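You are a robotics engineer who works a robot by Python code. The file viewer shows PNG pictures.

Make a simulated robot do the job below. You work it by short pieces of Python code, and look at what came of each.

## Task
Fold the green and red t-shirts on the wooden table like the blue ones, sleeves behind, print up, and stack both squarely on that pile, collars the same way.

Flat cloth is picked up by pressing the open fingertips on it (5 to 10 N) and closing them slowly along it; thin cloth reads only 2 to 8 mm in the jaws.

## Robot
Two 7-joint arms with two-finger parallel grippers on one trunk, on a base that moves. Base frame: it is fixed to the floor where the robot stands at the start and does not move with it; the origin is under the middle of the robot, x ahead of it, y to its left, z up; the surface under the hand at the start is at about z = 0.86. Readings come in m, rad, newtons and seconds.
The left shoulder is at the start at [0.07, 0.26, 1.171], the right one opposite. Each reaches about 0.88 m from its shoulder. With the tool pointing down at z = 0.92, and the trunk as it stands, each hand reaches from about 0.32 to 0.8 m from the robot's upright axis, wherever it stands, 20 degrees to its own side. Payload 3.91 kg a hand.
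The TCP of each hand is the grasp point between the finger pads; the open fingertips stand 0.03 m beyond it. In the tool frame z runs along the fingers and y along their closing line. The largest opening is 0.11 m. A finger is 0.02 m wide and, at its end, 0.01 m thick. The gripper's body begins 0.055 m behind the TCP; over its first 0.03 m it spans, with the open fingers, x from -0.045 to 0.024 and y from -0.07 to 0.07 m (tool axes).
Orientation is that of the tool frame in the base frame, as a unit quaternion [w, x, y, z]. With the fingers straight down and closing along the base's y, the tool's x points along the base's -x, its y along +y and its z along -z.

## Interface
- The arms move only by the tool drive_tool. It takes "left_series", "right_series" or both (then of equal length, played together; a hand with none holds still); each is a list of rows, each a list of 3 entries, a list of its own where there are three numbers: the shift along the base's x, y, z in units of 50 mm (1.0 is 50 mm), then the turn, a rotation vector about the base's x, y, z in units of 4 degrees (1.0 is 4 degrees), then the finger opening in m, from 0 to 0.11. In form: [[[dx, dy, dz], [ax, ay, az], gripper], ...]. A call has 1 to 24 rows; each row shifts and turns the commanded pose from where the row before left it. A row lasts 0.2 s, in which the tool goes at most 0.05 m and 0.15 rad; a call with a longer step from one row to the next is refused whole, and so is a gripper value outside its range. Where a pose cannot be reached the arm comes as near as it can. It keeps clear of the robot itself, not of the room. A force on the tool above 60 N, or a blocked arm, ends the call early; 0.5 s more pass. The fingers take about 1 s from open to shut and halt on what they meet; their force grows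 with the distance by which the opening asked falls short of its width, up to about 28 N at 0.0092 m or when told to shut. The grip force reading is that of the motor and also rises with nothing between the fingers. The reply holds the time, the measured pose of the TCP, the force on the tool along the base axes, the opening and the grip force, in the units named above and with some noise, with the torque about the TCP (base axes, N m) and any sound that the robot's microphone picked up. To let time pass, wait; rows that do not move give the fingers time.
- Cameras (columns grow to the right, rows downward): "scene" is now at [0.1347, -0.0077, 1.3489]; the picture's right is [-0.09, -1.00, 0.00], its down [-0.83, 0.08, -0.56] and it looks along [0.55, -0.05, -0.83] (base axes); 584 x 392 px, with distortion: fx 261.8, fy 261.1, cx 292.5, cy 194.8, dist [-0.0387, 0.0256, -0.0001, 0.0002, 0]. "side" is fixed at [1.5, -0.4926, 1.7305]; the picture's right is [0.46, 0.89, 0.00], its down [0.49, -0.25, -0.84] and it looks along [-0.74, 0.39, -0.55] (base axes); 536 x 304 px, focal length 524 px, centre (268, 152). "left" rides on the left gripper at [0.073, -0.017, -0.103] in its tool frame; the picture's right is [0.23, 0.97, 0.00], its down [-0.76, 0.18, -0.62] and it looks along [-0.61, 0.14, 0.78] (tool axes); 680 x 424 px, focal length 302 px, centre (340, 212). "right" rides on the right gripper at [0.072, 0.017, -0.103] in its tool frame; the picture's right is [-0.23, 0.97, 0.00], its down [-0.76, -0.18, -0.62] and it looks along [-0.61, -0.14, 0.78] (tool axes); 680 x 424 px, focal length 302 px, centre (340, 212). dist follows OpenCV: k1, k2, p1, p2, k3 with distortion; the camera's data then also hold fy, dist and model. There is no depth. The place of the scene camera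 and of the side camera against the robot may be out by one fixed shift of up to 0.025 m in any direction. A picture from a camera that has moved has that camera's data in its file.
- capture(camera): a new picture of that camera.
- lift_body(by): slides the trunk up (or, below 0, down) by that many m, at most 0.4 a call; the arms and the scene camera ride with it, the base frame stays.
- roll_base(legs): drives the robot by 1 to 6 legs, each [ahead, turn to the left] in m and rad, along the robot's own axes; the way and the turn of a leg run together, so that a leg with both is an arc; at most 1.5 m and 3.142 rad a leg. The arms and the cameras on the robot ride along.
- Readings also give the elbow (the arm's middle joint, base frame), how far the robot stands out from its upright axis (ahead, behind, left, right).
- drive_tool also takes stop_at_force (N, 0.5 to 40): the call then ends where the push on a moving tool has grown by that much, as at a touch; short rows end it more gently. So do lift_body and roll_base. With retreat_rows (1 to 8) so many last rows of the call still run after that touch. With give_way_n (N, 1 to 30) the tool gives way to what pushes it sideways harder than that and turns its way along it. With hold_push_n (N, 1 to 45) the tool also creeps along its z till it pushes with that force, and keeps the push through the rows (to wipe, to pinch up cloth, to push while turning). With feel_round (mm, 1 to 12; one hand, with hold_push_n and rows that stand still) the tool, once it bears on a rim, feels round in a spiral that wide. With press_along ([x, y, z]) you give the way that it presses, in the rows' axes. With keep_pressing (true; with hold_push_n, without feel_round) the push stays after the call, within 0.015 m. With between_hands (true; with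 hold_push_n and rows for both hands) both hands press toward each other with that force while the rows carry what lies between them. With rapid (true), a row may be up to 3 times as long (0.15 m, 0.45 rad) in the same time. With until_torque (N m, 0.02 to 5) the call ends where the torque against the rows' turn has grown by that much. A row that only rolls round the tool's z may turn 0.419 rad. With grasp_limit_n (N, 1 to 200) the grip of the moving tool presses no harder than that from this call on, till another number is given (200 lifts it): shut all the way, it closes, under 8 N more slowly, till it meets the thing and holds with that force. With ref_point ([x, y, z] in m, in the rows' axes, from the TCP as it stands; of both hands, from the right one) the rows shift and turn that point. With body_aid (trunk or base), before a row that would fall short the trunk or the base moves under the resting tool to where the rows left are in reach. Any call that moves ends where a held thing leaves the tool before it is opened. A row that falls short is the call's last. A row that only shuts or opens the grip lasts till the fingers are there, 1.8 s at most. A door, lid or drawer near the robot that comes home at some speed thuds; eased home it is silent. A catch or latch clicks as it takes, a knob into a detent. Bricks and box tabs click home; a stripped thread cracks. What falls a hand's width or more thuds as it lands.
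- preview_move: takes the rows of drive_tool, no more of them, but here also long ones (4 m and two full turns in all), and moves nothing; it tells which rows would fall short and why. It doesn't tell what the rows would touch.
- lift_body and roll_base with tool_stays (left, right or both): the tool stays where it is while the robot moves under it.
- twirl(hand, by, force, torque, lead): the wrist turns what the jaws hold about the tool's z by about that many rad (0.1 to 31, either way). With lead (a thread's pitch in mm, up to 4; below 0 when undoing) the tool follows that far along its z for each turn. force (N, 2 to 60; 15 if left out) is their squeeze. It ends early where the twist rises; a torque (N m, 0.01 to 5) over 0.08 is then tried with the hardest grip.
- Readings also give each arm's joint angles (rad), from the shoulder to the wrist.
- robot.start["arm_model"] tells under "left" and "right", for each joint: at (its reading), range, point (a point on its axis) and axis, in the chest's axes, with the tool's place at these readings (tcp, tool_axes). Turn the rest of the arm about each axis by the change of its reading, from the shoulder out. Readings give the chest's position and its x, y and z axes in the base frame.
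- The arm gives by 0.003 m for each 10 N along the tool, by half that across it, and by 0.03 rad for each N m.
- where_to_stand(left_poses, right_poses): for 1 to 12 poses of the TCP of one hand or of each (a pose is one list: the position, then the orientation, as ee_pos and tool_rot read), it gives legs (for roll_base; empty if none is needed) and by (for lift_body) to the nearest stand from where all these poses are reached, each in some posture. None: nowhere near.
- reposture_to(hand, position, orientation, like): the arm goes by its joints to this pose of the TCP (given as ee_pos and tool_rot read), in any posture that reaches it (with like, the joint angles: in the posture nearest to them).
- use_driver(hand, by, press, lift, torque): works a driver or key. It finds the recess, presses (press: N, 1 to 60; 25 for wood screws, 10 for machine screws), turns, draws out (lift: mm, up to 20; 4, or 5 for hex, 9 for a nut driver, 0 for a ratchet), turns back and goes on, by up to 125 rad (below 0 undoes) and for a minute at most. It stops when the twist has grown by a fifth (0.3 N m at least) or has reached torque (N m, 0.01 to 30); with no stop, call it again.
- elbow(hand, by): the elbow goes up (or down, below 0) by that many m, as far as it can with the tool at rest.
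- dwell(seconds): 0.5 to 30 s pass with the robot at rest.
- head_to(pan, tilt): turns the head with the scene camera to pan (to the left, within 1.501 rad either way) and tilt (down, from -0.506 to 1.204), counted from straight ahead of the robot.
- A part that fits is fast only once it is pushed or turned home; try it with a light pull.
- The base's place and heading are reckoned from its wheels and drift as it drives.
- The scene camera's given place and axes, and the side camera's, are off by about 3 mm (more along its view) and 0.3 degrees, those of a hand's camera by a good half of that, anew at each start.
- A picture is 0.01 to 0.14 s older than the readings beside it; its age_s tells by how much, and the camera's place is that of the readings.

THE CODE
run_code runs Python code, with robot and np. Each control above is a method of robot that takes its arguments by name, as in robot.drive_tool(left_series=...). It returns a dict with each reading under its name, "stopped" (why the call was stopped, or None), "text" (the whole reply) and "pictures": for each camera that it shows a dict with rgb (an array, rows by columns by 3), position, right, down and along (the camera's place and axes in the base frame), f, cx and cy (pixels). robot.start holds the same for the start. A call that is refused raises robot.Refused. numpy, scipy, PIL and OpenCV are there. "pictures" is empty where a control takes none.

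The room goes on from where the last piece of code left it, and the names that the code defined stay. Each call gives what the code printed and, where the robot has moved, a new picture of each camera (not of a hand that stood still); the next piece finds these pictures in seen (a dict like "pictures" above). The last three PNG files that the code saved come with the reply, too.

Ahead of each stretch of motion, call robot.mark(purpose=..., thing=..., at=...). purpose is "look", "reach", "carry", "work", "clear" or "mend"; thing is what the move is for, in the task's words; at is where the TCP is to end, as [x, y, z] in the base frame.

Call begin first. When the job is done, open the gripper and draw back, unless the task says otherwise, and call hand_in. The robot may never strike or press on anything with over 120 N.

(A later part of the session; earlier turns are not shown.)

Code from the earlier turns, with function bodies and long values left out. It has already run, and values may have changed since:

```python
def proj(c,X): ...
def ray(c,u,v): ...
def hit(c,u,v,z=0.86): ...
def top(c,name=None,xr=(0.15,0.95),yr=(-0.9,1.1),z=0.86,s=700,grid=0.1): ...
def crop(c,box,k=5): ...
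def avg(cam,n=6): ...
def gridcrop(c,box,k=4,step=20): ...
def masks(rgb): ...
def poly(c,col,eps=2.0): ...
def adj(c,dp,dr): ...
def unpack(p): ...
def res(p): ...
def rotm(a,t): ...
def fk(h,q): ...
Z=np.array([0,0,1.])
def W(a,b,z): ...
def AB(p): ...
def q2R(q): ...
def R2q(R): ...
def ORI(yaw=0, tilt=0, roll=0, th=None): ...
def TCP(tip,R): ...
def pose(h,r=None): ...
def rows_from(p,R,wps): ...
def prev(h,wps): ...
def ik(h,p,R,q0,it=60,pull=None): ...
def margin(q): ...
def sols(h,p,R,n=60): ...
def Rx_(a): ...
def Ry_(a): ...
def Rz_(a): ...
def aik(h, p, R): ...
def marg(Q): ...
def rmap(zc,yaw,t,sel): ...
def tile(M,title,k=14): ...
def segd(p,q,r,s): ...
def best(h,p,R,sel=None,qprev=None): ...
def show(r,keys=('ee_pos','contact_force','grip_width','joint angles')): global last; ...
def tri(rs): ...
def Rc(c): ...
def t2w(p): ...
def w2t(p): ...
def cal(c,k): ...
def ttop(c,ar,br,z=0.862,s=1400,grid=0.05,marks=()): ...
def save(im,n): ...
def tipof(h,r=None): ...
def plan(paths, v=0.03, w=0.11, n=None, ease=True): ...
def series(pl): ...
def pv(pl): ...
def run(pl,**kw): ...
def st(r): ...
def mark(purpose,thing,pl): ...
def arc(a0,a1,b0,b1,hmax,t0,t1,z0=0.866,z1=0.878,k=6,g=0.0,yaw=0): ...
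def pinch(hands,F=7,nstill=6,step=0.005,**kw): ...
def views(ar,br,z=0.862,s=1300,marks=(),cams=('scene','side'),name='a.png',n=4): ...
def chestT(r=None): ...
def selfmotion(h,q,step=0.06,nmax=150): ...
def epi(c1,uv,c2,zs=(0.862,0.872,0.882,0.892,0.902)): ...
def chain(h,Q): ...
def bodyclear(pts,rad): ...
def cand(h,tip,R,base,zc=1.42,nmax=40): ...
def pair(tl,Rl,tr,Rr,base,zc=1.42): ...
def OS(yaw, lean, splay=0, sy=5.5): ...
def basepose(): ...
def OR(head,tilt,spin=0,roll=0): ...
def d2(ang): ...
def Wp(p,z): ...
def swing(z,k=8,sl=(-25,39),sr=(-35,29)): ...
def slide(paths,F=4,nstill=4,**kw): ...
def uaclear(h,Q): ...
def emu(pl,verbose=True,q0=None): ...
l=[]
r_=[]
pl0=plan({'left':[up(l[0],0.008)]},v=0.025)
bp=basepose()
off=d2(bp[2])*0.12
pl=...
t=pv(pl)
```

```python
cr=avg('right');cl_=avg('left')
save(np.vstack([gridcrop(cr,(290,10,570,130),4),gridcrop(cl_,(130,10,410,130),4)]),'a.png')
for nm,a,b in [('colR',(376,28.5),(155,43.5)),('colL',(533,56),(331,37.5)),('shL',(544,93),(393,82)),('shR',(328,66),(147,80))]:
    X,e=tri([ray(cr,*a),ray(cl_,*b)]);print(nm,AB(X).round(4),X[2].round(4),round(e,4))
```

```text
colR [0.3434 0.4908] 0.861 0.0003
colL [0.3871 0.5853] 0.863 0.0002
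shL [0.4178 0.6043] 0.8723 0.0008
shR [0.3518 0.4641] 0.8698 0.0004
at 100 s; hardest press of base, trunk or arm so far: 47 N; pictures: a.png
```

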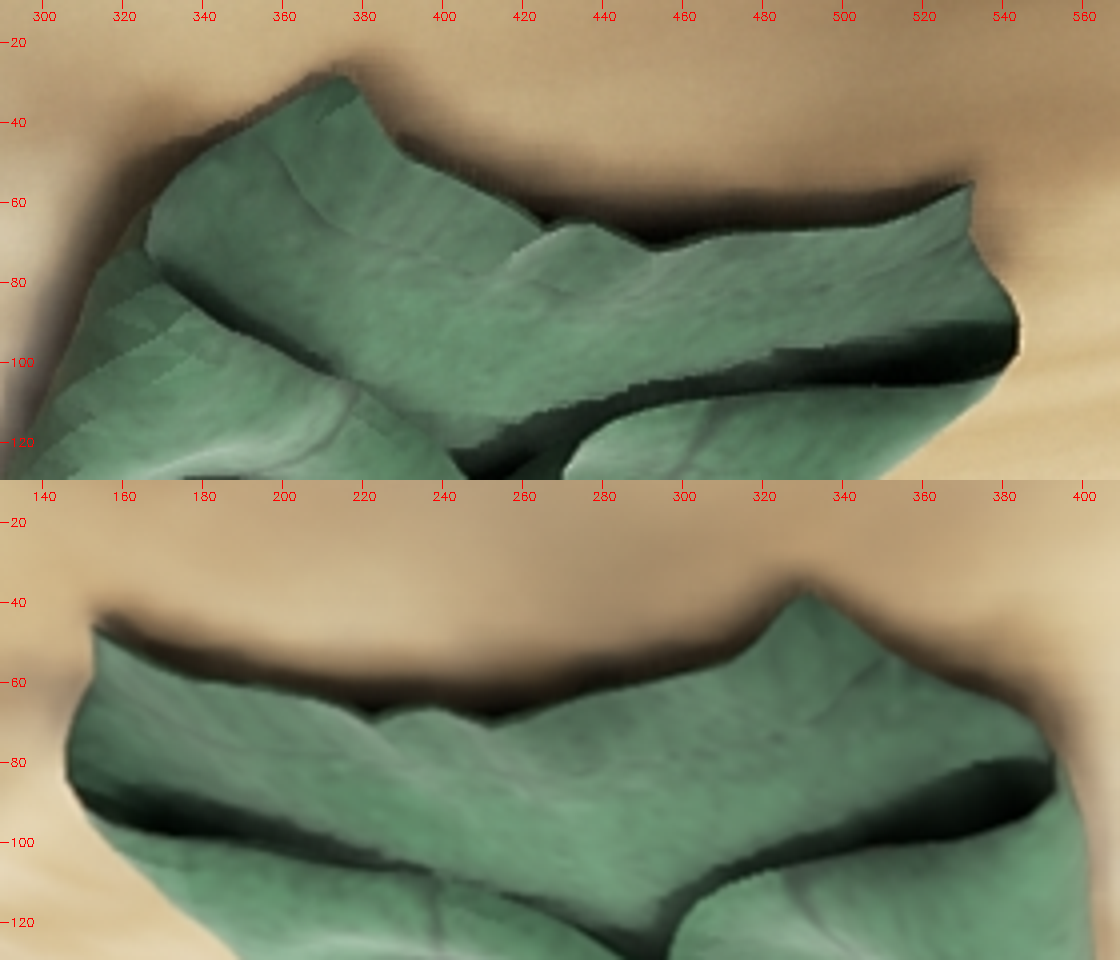

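```python
SH=-24.4;e_s=W(*d2(SH),0);e_t=W(*d2(SH+90),0)
RL=OR(-52,38);RR=OR(8,38)
tL=W(0.4125,0.5815,0.868);tR=W(0.366,0.4815,0.868)
def fw(al,h,rot,sub=0.0):
    M=rotm(e_t,np.radians(rot));o=e_s*al+Z*h-W(*d2(basepose()[2]),0)*sub*0-e_s*sub
    return (tL+o,M@RL,0.0),(tR+o,M@RR,0.0)
def both(lst): return {'left':[x[0] for x in lst],'right':[x[1] for x in lst]}
app={'left':[(tL+[0,0,0.008],RL,0.024)],'right':[(tR+[0,0,0.008],RR,0.022)]}
ph1=[fw(0.012,0.035,0),fw(0.055,0.10,4),fw(0.11,0.135,10)]
for endrot in (40,50,58):
    ph2=[fw(0.35,0.10,25,0.18),fw(0.405,0.04,endrot,0.18)]
    b=both(ph1+ph2);pl=plan({h:app[h]+b[h] for h in b},v=0.025);print(endrot,pv(pl));emu(pl)
```

```text
40 every row is in reach
 emu left err 0.0338 min j2 -0.20 margin 0.00 (j3) ua 0.008 body 0.146 low 0.957 end [ 1.24 -0.2  -2.57  0.27 -0.45  0.98  2.34]
 emu right err 0.0002 min j2 -0.16 margin 0.24 (j4) ua 0.011 body 0.124 low 0.957 end [ 1.23 -0.16 -2.22  0.27 -0.83  0.74  2.  ]
 emu arm-arm 0.011
50 left hand would fall short: row 18, 19 (row 18: joint 3 at its end (1 is at the shoulder); short by 0.012 m and 0.052 rad; the last pose is in reach with the trunk moved by -0.1 m; with body_aid the robot looks for a place from which the rows are in reach)
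right hand would fall short: row 19 (row 19: joint 3 at its end (1 is at the shoulder); short by 0.011 m and 0.052 rad; the last pose is in reach with the trunk moved by -0.05 m; with body_aid the robot looks for a place from which the rows are in reach)
 emu left err 0.1236 min j2 -0.23 margin 0.00 (j3) ua 0.005 body 0.146 low 0.957 end [ 1.18 -0.23 -2.57  0.05 -0.05  1.34  2.77]
 emu right err 0.0744 min j2 -0.22 margin 0.00 (j3) ua 0.006 body 0.124 low 0.957 end [ 1.13 -0.22 -2.57  0.03 -0.07  1.3   2.81]
 emu arm-arm -0.042
58 left hand would fall short: row 17, 18, 19, 20 (row 17: joint 3 at its end (1 is at the shoulder); short by 0.004 m and 0.017 rad; no clear posture reaches the last pose from here; it does with the base 0.1 m ahead and 0.0 to the left and the trunk moved by -0.15; with body_aid the robot looks for a place from which the rows are in reach)
right hand would fall short: row 18, 19, 20 (row 18: joint 3 at its end (1 is at the shoulder); short by 0.005 m and 0.017 rad; the last pose is in reach with the trunk moved by -0.1 m; with body_aid the robot looks for a place from which the rows are in reach)
 emu left err 0.1428 min j2 -0.20 margin 0.00 (j3) ua 0.008 body 0.146 low 0.957 end [ 1.32 -0.11 -2.57  0.44 -0.    1.26  2.85]
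 emu right err 0.0946 min j2 -0.17 margin 0.00 (j3) ua 0.010 body 0.124 low 0.957 end [ 1.29 -0.08 -2.57  0.43 -0.01  1.2   2.9 ]
 emu arm-arm -0.014
at 100 s; hardest press of base, trunk or arm so far: 47 N; pictures: scene, side
```

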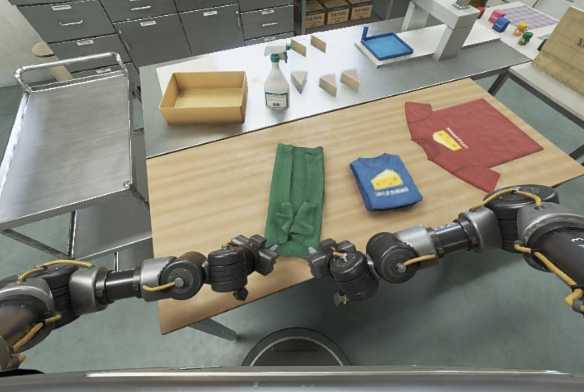

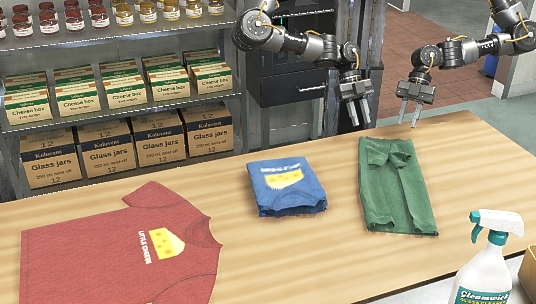

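```python
pl=plan(app,v=0.02);t=pv(pl);print(t);assert t.startswith('every')
mark('reach','green t-shirt, shoulders',pl)
r=run(pl)
r=pinch(['left','right'],nstill=5,step=0.007)
```

```text
every row is in reach
stopped None t 101.8 zc 1.4203
  left tip ab [0.4118 0.5821] z 0.8765 F [1.9, -1.1, -1.5] w 0.0242 0.0 q [0.49, 0.58, -1.47, 1.91, 0.01, -0.98, 1.0]
  right tip ab [0.3659 0.4818] z 0.8763 F [0.1, -0.2, -0.1] w 0.0213 0.1 q [1.0, 0.3, -2.2, 1.87, 0.03, -1.17, 1.77]
stopped None t 109.7 zc 1.4203
  left tip ab [0.4117 0.5815] z 0.8683 F [2.6, -1.0, 7.4] w 0.0022 27.8 q [0.48, 0.58, -1.49, 1.88, 0.08, -0.96, 0.95]
  right tip ab [0.3652 0.4814] z 0.8689 F [0.1, -1.2, 7.3] w 0.0 17.6 q [1.0, 0.29, -2.23, 1.85, 0.09, -1.16, 1.75]
at 110 s; hardest press of base, trunk or arm so far: 47 N; pictures: scene, right, left, side
```

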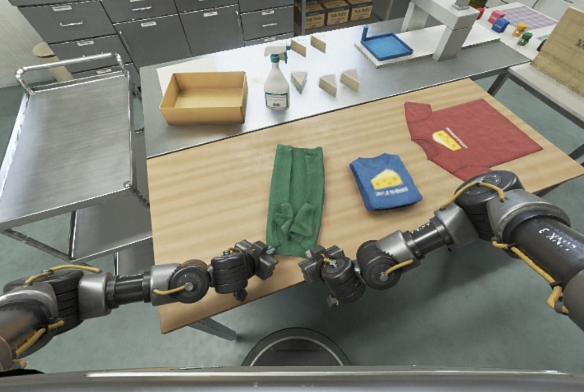

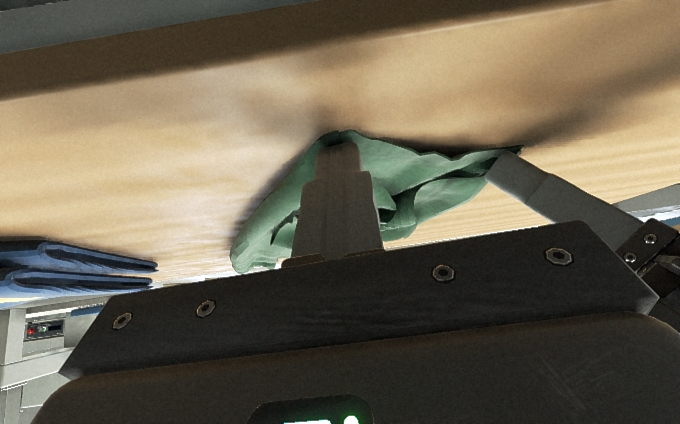

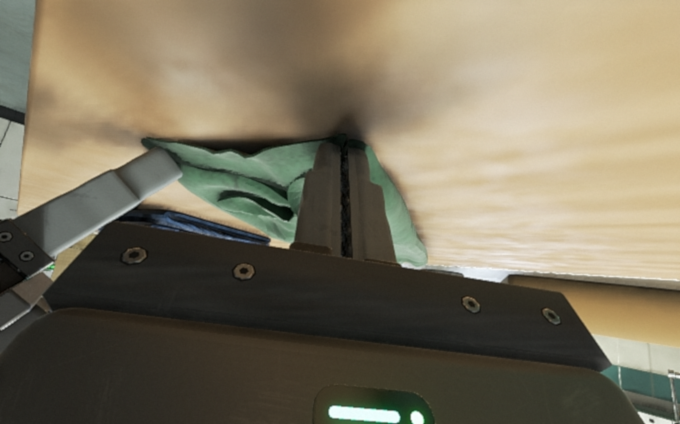

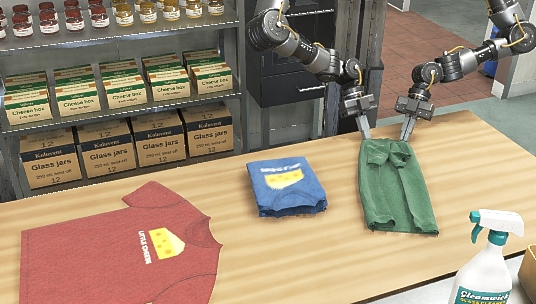

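```python
pl=plan({'right':[(tR+[0,0,0.012],RR,0.0),(tR+W(0.002,-0.002,0.016),RR,0.034)]},v=0.02);t=pv(pl);print(t)
mark('mend','green t-shirt, right shoulder missed',pl)
r=run(pl)
cr=avg('right');cl_=avg('left')
save(np.vstack([gridcrop(cr,(250,60,530,220),4),gridcrop(cl_,(110,80,390,220),4)]),'a.png')
```

```text
every row is in reach
stopped None t 110.6 zc 1.4203
  left tip ab [0.4118 0.5815] z 0.8683 F [1.9, -0.8, 7.7] w 0.0022 27.9 q [0.48, 0.58, -1.49, 1.88, 0.08, -0.96, 0.95]
  right tip ab [0.3681 0.4802] z 0.8813 F [0.3, -0.1, -0.1] w 0.0343 0.0 q [0.99, 0.33, -2.14, 1.88, -0.02, -1.16, 1.77]
at 111 s; hardest press of base, trunk or arm so far: 47 N; pictures: scene, right, side, a.png
```

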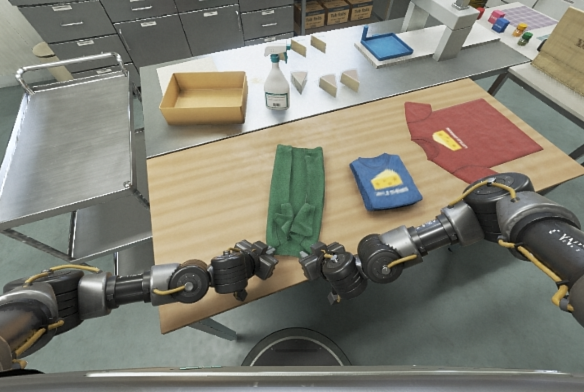

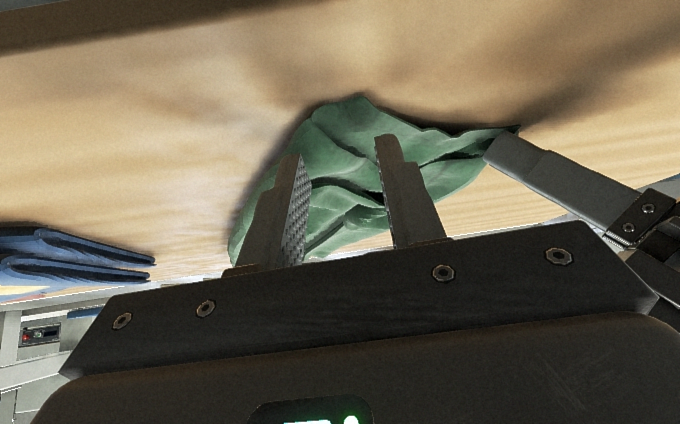

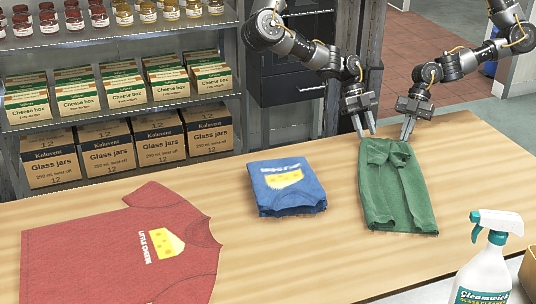

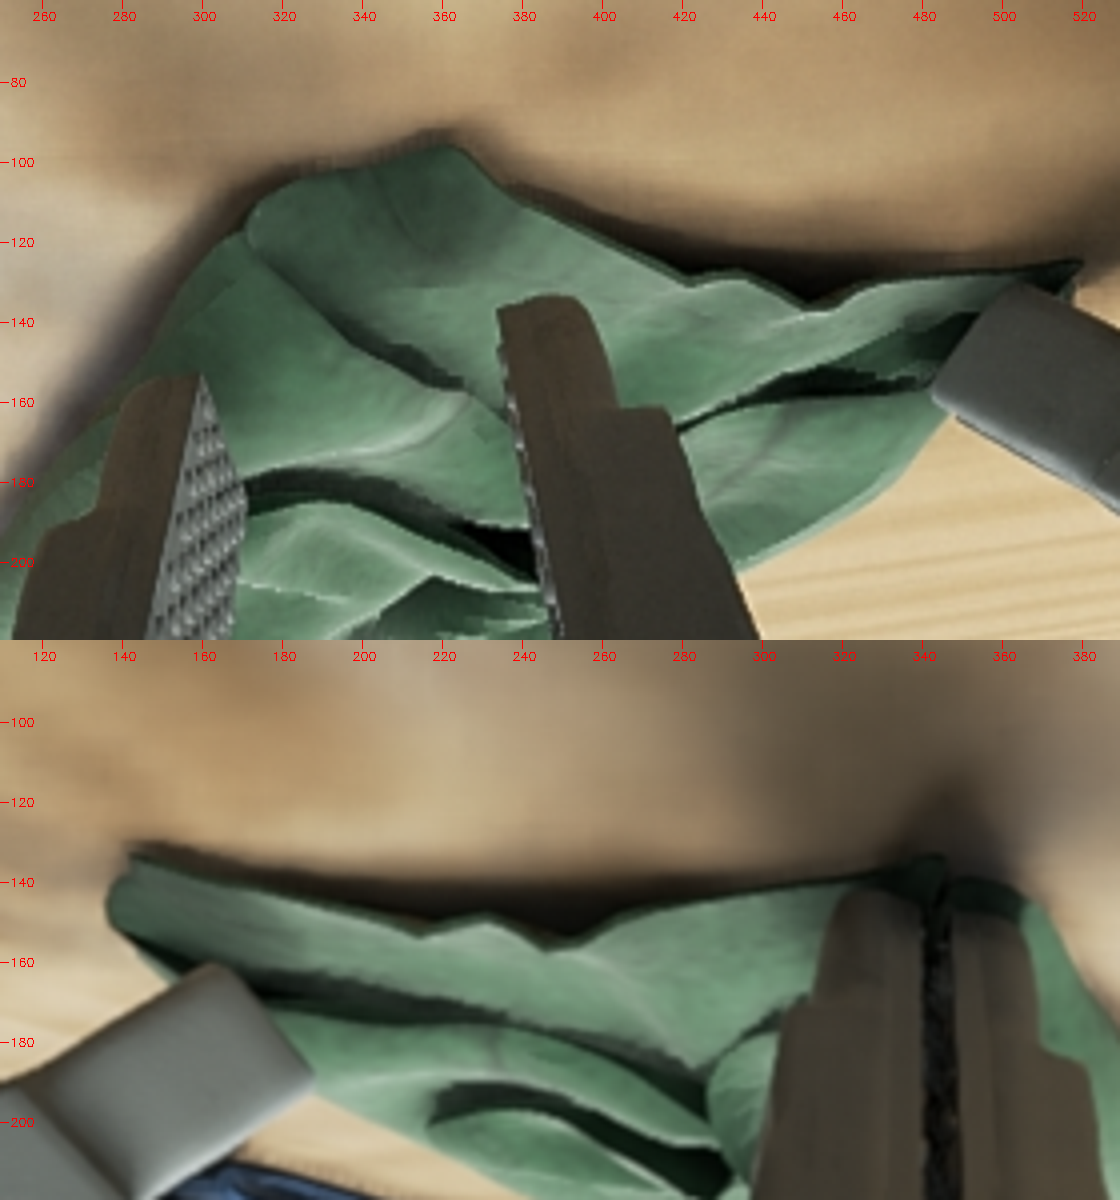

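```python
for nm,uv,z in [('colR',(360,95),0.862),('shR',(311,115),0.868),('edge',(290,141),0.868),('neck',(378,109),0.863)]: print(nm,AB(hit(cr,*uv,z)).round(4))
for nm,a,b in [('colR',(360,95),(143,133)),('shR',(311,116),(136,146))]:
    X,e=tri([ray(cr,*a),ray(cl_,*b)]);print(nm,AB(X).round(4),X[2].round(4),round(e,4))
```

```text
colR [0.3448 0.4933]
shR [0.3451 0.4709]
edge [0.3648 0.4577]
neck [0.3561 0.502 ]
colR [0.3464 0.4934] 0.8616 0.0006
shR [0.35   0.4707] 0.8644 0.0008
at 111 s; hardest press of base, trunk or arm so far: 47 N; pictures: none, as the robot has not moved
```

```python
tR=W(0.370,0.4775,0.868)
pl=plan({'right':[(tR+[0,0,0.007],RR,0.034)]},v=0.02)
mark('mend','green t-shirt, right shoulder',pl)
r=run(pl)
r=pinch(['right'],F=8,nstill=4,step=0.008)
cr=avg('right');cl_=avg('left')
save(np.vstack([gridcrop(cr,(250,80,530,220),4),gridcrop(cl_,(110,80,390,220),4)]),'a.png')
```

```text
stopped None t 111.4 zc 1.4203
  left tip ab [0.4118 0.5815] z 0.8683 F [2.2, -0.5, 7.6] w 0.0022 27.9 q [0.48, 0.58, -1.49, 1.88, 0.08, -0.96, 0.95]
  right tip ab [0.3696 0.4771] z 0.8750 F [0.2, -0.2, 0.0] w 0.0343 0.0 q [1.0, 0.32, -2.2, 1.86, 0.06, -1.14, 1.74]
stopped None t 114.7 zc 1.4204
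  left tip ab [0.4116 0.5815] z 0.8684 F [2.5, -1.9, 6.8] w 0.0022 27.5 q [0.48, 0.57, -1.49, 1.88, 0.08, -0.96, 0.95]
  right tip ab [0.3698 0.4792] z 0.8679 F [0.8, 1.9, 8.9] w 0.0037 28.1 q [0.99, 0.31, -2.21, 1.84, 0.09, -1.13, 1.73]
at 115 s; hardest press of base, trunk or arm so far: 47 N; pictures: scene, right, side, a.png
```

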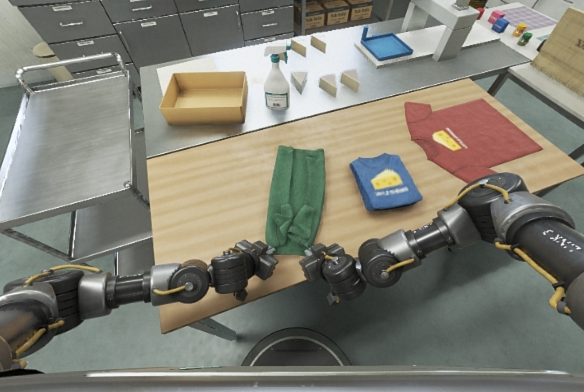

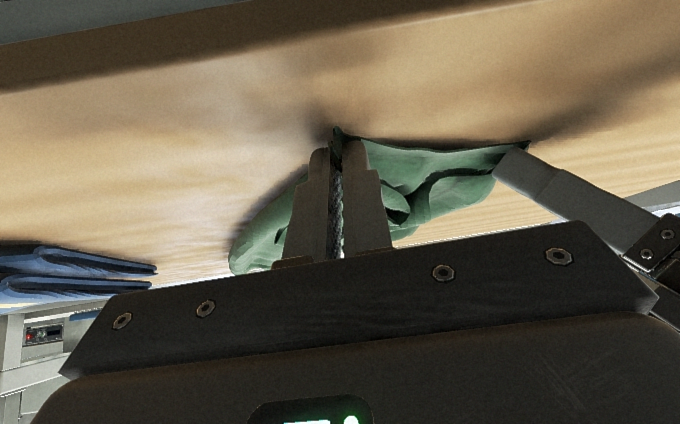

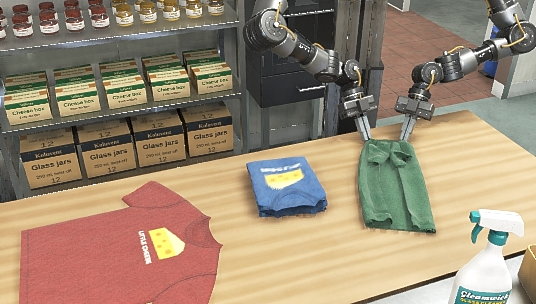

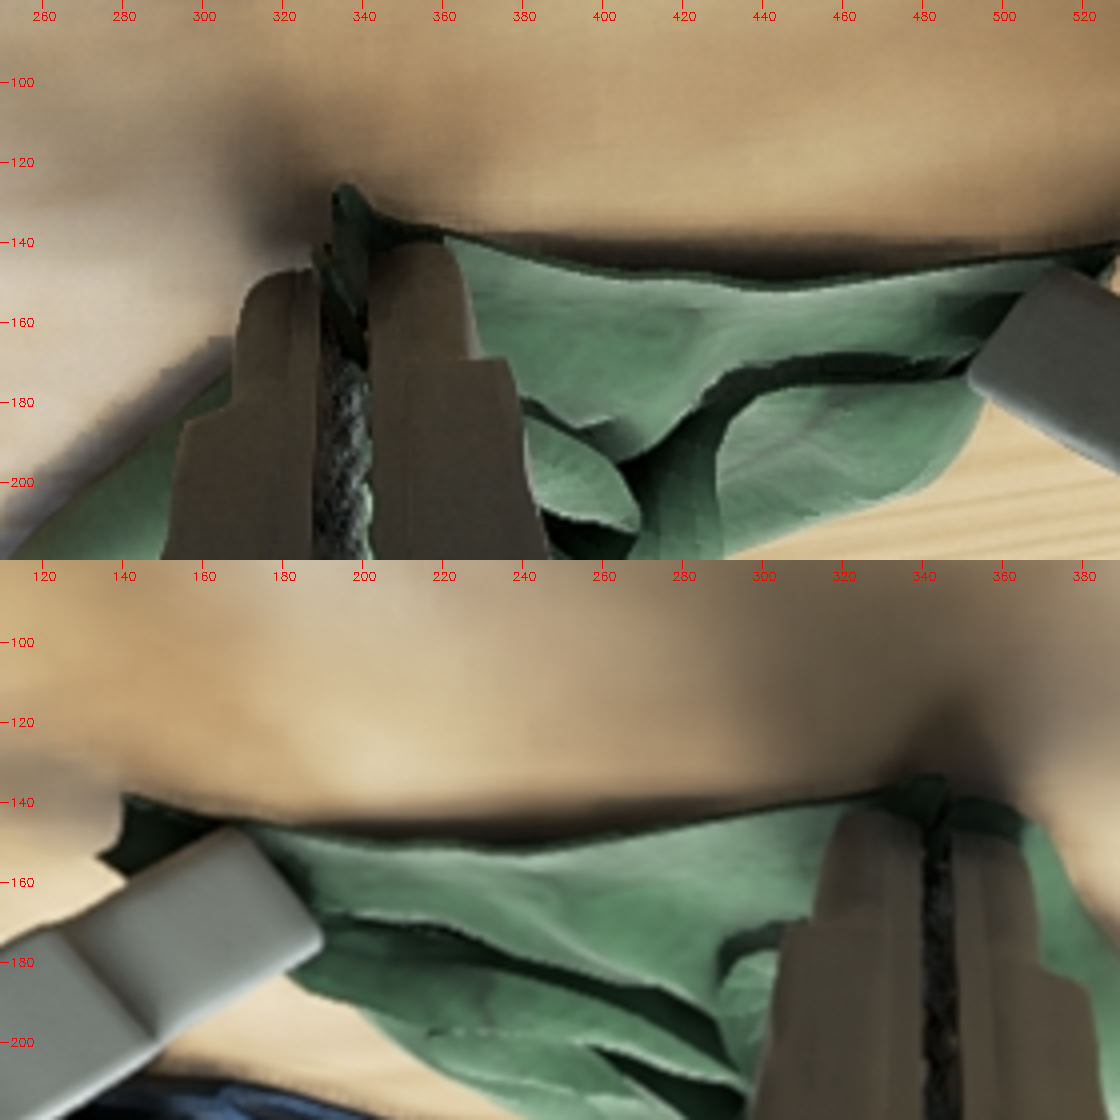

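```python
tR=W(0.3703,0.4805,0.868);tL=W(0.4113,0.581,0.868)
SH=-25;e_s=W(*d2(SH),0);e_t=W(*d2(SH+90),0)
pl=plan(both([fw(0.012,0.035,0),fw(0.055,0.10,4),fw(0.115,0.135,10)]),v=0.025);t=pv(pl);print(t);emu(pl);assert t.startswith('every')
mark('work','green t-shirt, fold in half',pl)
r=run(pl)
views((0.28,0.85),(0.15,0.75),s=1150)
crop(avg('side'),(300,70,500,250),5).save('b.png')
```

```text
every row is in reach
 emu left err 0.0001 min j2 0.40 margin 0.17 (j5) ua 0.060 body 0.159 low 0.963 end [ 0.87  0.4  -1.07  1.79 -1.3  -0.79  1.95]
 emu right err 0.0001 min j2 0.33 margin 0.35 (j5) ua 0.054 body 0.142 low 0.962 end [ 1.08  0.38 -1.42  1.81 -1.12 -0.77  2.23]
 emu arm-arm 0.022
stopped None t 117.6 zc 1.4206
  left tip ab [0.5162 0.5322] z 0.9992 F [0.8, -1.9, -1.2] w 0.0022 28.1 q [0.92, 0.42, -1.16, 1.78, -1.23, -0.75, 1.97]
  right tip ab [0.4751 0.4294] z 0.9987 F [0.7, 0.8, -0.3] w 0.0037 28.3 q [1.11, 0.39, -1.48, 1.81, -1.08, -0.75, 2.24]
at 118 s; hardest press of base, trunk or arm so far: 47 N; pictures: scene, right, left, side, a.png, b.png
```

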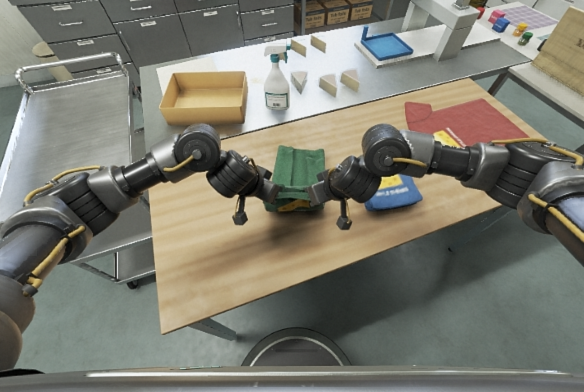

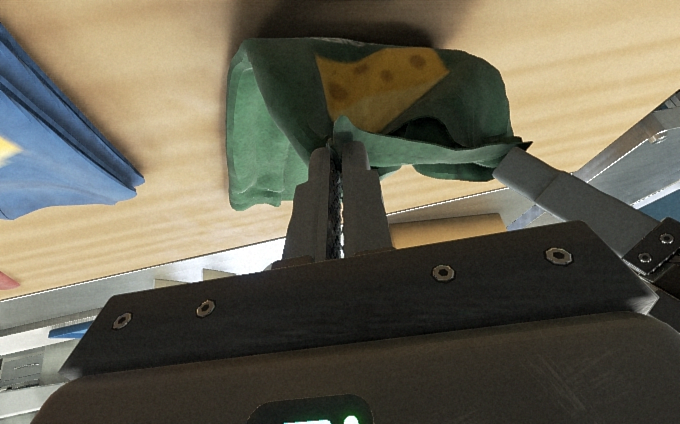

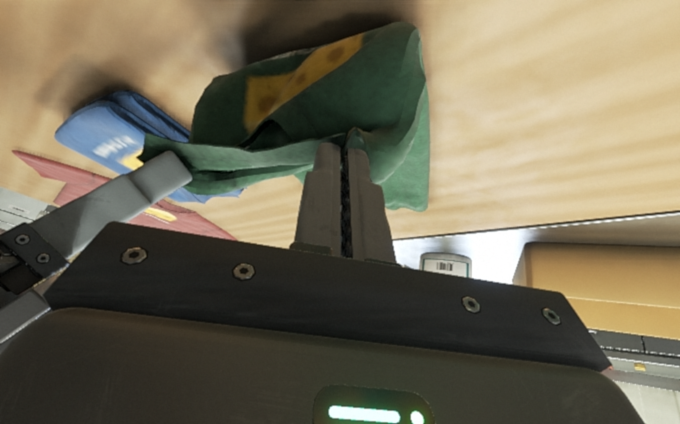

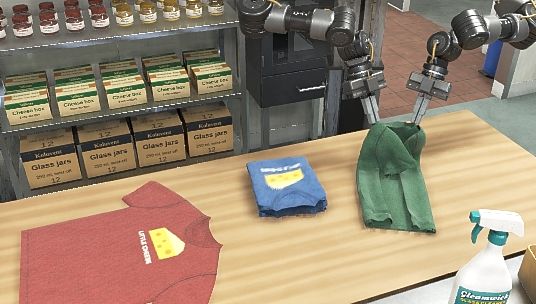

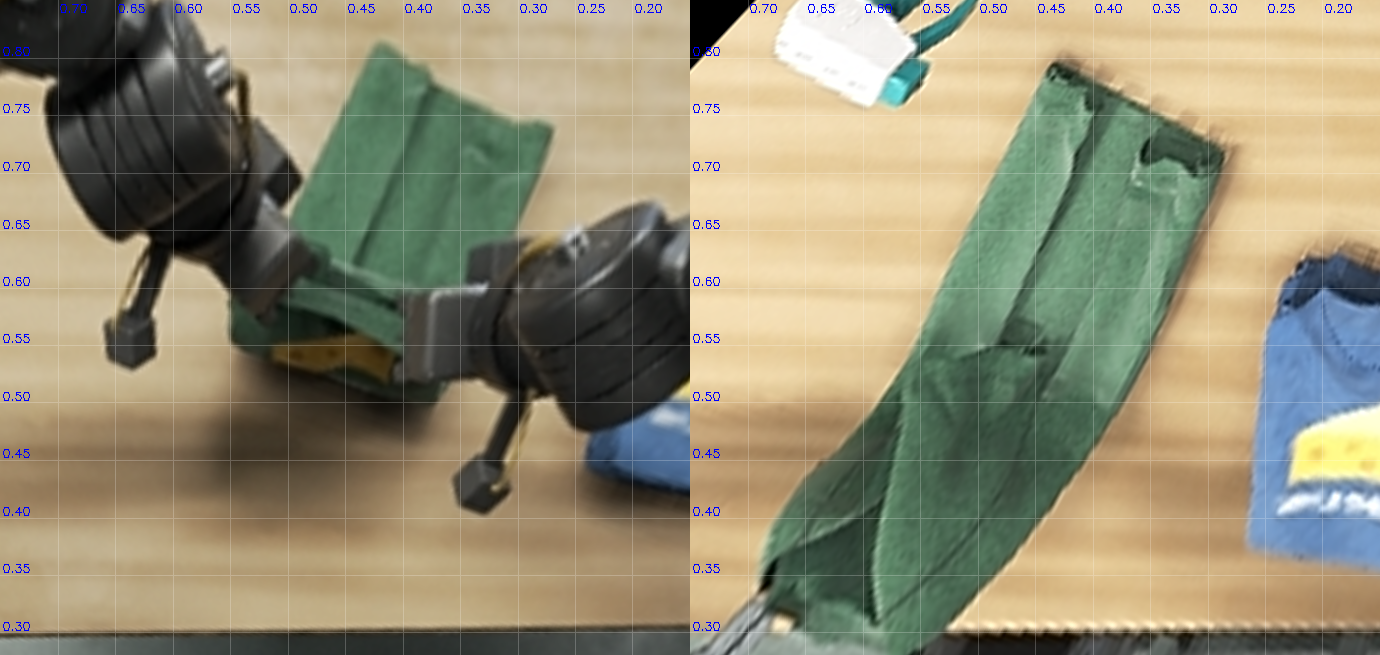

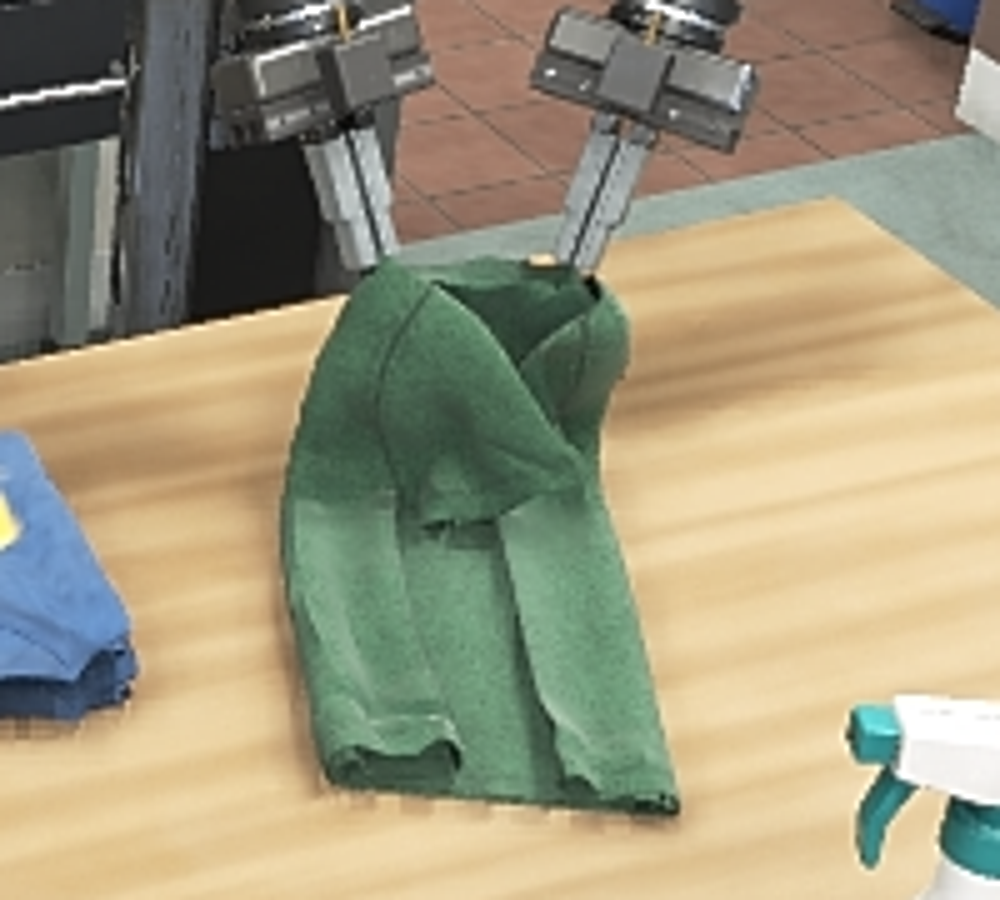

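```python
robot.mark(purpose='work',thing='green t-shirt, fold in half',at=(pose('left')[0]+e_s*0.17).tolist())
r=st(robot.roll_base(legs=[[0.17,np.radians(-2.0)]]));print(basepose())
views((0.28,0.85),(0.15,0.75),s=1150)
crop(avg('side'),(300,70,500,250),5).save('b.png')
```

```text
stopped None t 119.6 zc 1.4205
  left tip ab [0.6721 0.4557] z 0.9980 F [0.7, -2.3, -1.3] w 0.0022 28.1 q [0.92, 0.42, -1.16, 1.79, -1.23, -0.75, 1.97]
  right tip ab [0.6282 0.3541] z 0.9975 F [0.7, 0.9, -0.1] w 0.0037 27.6 q [1.11, 0.39, -1.48, 1.81, -1.08, -0.75, 2.24]
[  0.15212995   0.58415903 -21.4197771 ]
at 120 s; hardest press of base, trunk or arm so far: 47 N; pictures: scene, right, left, side, a.png, b.png
```

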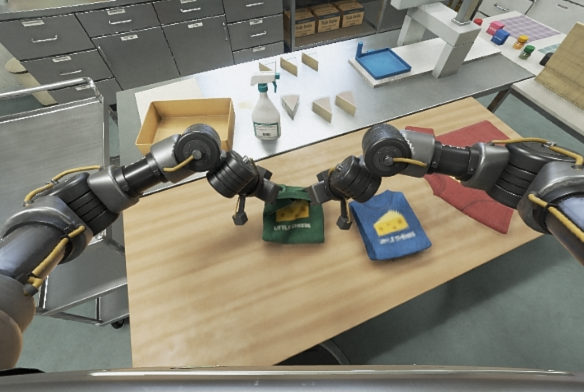

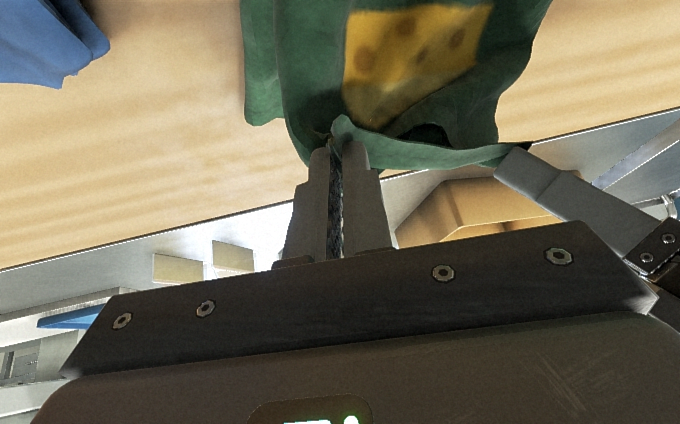

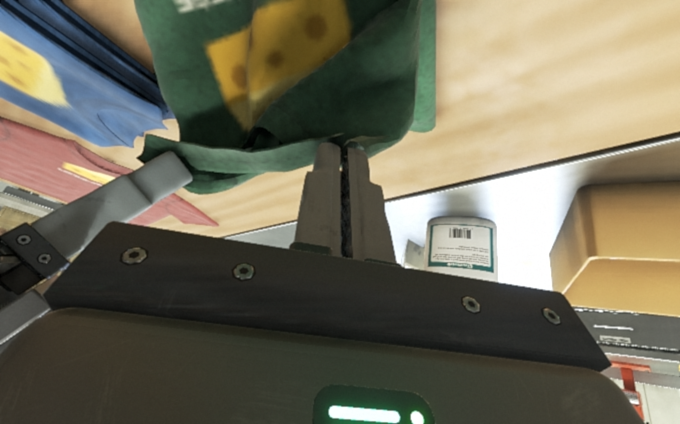

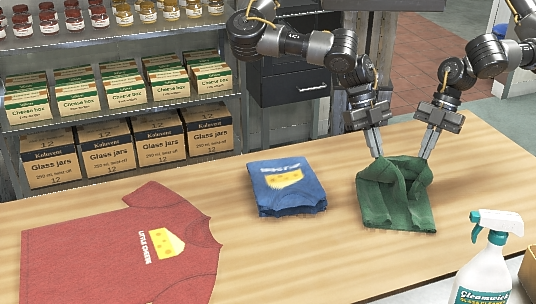

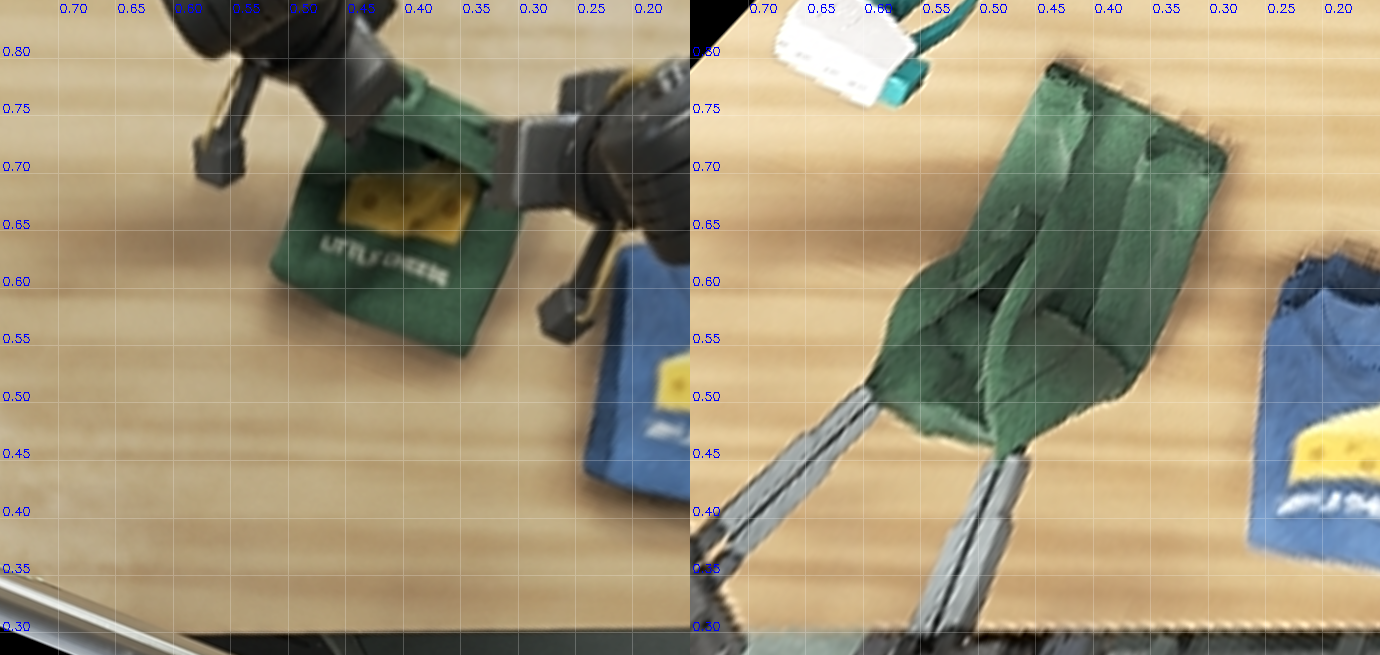

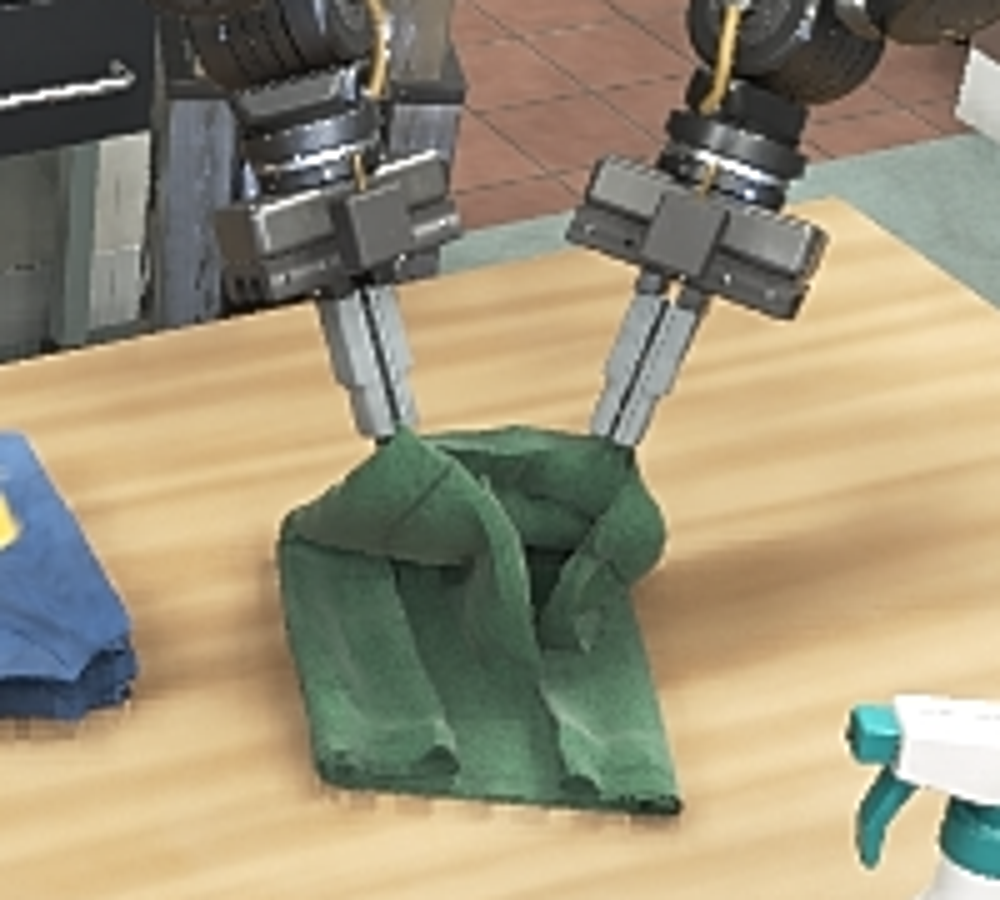

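```python
tL0,RL0=tipof('left');tR0,RR0=tipof('right')
def fw2(dal,dz,rot,dlat=0.0):
    M=rotm(e_t,np.radians(rot));o=e_s*dal+Z*dz+e_t*dlat
    return (tL0+o,M@RL0,0.0),(tR0+o,M@RR0,0.0)
for er in (36,32,28,24):
    pl=plan(both([fw2(0.048,-0.025,er*0.45),fw2(0.082,-0.062,er*0.8),fw2(0.098,-0.095,er)]),v=0.02);t=pv(pl);print(er,t);emu(pl)
    if t.startswith('every'): break
```

```text
36 left hand would fall short: row 8, 9 (row 8: joint 3 at its end (1 is at the shoulder); short by 0.003 m and 0.0 rad; the last pose is in reach with the trunk moved by -0.05 m; with body_aid the robot looks for a place from which the rows are in reach)
right hand would fall short: row 9 (row 9: joint 3 at its end (1 is at the shoulder); short by 0.004 m and 0.017 rad; another posture of the arm reaches the last pose; with body_aid the robot looks for a place from which the rows are in reach)
 emu left err 0.1294 min j2 -0.19 margin 0.00 (j3) ua 0.009 body 0.209 low 1.024 end [ 1.22 -0.14 -2.57  0.27 -0.07  1.16  2.72]
 emu right err 0.0369 min j2 -0.18 margin 0.00 (j3) ua 0.009 body 0.204 low 1.011 end [ 1.21 -0.18 -2.57  0.25 -0.36  1.07  2.53]
 emu arm-arm -0.005
32 left hand would fall short: row 9 (row 9: joint 3 at its end (1 is at the shoulder); short by 0.004 m and 0.017 rad; another posture of the arm reaches the last pose; with body_aid the robot looks for a place from which the rows are in reach)
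 emu left err 0.0405 min j2 -0.19 margin 0.00 (j3) ua 0.008 body 0.205 low 1.015 end [ 1.23 -0.19 -2.57  0.27 -0.43  1.03  2.37]
 emu right err 0.0002 min j2 -0.18 margin 0.19 (j3) ua 0.010 body 0.206 low 1.008 end [ 1.22 -0.18 -2.38  0.28 -0.72  0.85  2.15]
 emu arm-arm 0.009
28 every row is in reach
 emu left err 0.0002 min j2 -0.18 margin 0.20 (j5) ua 0.009 body 0.206 low 1.011 end [ 1.23 -0.18 -2.37  0.27 -0.77  0.81  1.99]
 emu right err 0.0002 min j2 -0.14 margin 0.25 (j4) ua 0.013 body 0.210 low 1.009 end [ 1.21 -0.14 -1.99  0.29 -0.97  0.53  1.81]
 emu arm-arm 0.025
at 120 s; hardest press of base, trunk or arm so far: 47 N; pictures: scene, side
```

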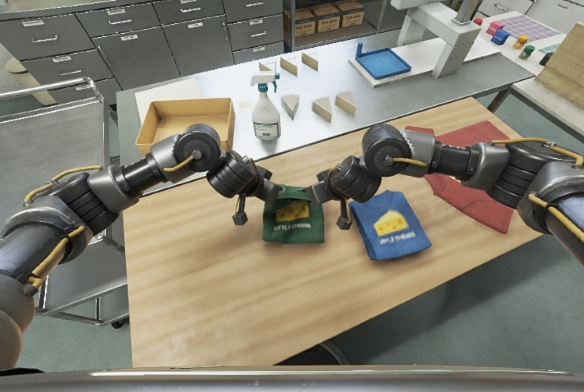

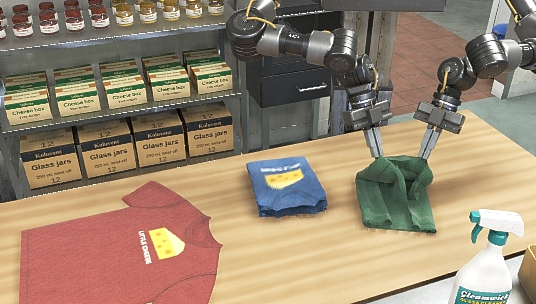

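```python
er=25
pl=plan(both([fw2(0.048,-0.025,er*0.5),fw2(0.08,-0.058,er*0.85),fw2(0.094,-0.085,er)]),v=0.02);t=pv(pl);print(t);emu(pl);assert t.startswith('every')
mark('work','green t-shirt, fold in half',pl)
r=run(pl)
views((0.48,0.85),(0.22,0.6),z=0.875,s=1800)
crop(avg('side'),(330,140,470,250),7).save('b.png')
```

```text
every row is in reach
 emu left err 0.0002 min j2 -0.13 margin 0.20 (j5) ua 0.014 body 0.214 low 1.021 end [ 1.22 -0.13 -1.81  0.26 -1.09  0.37  1.56]
 emu right err 0.0001 min j2 0.02 margin 0.37 (j5) ua 0.027 body 0.232 low 1.020 end [ 1.18  0.02 -1.56  0.57 -1.08  0.08  1.7 ]
 emu arm-arm 0.025
stopped None t 123.0 zc 1.4214
  left tip ab [0.7556 0.4165] z 0.9140 F [0.0, -1.1, 0.2] w 0.0022 27.4 q [1.22, -0.13, -1.78, 0.25, -1.1, 0.35, 1.54]
  right tip ab [0.7117 0.3151] z 0.9142 F [0.2, 0.6, 0.1] w 0.0037 27.8 q [1.17, 0.03, -1.53, 0.59, -1.09, 0.05, 1.69]
at 123 s; hardest press of base, trunk or arm so far: 47 N; pictures: scene, right, left, side, a.png, b.png
```

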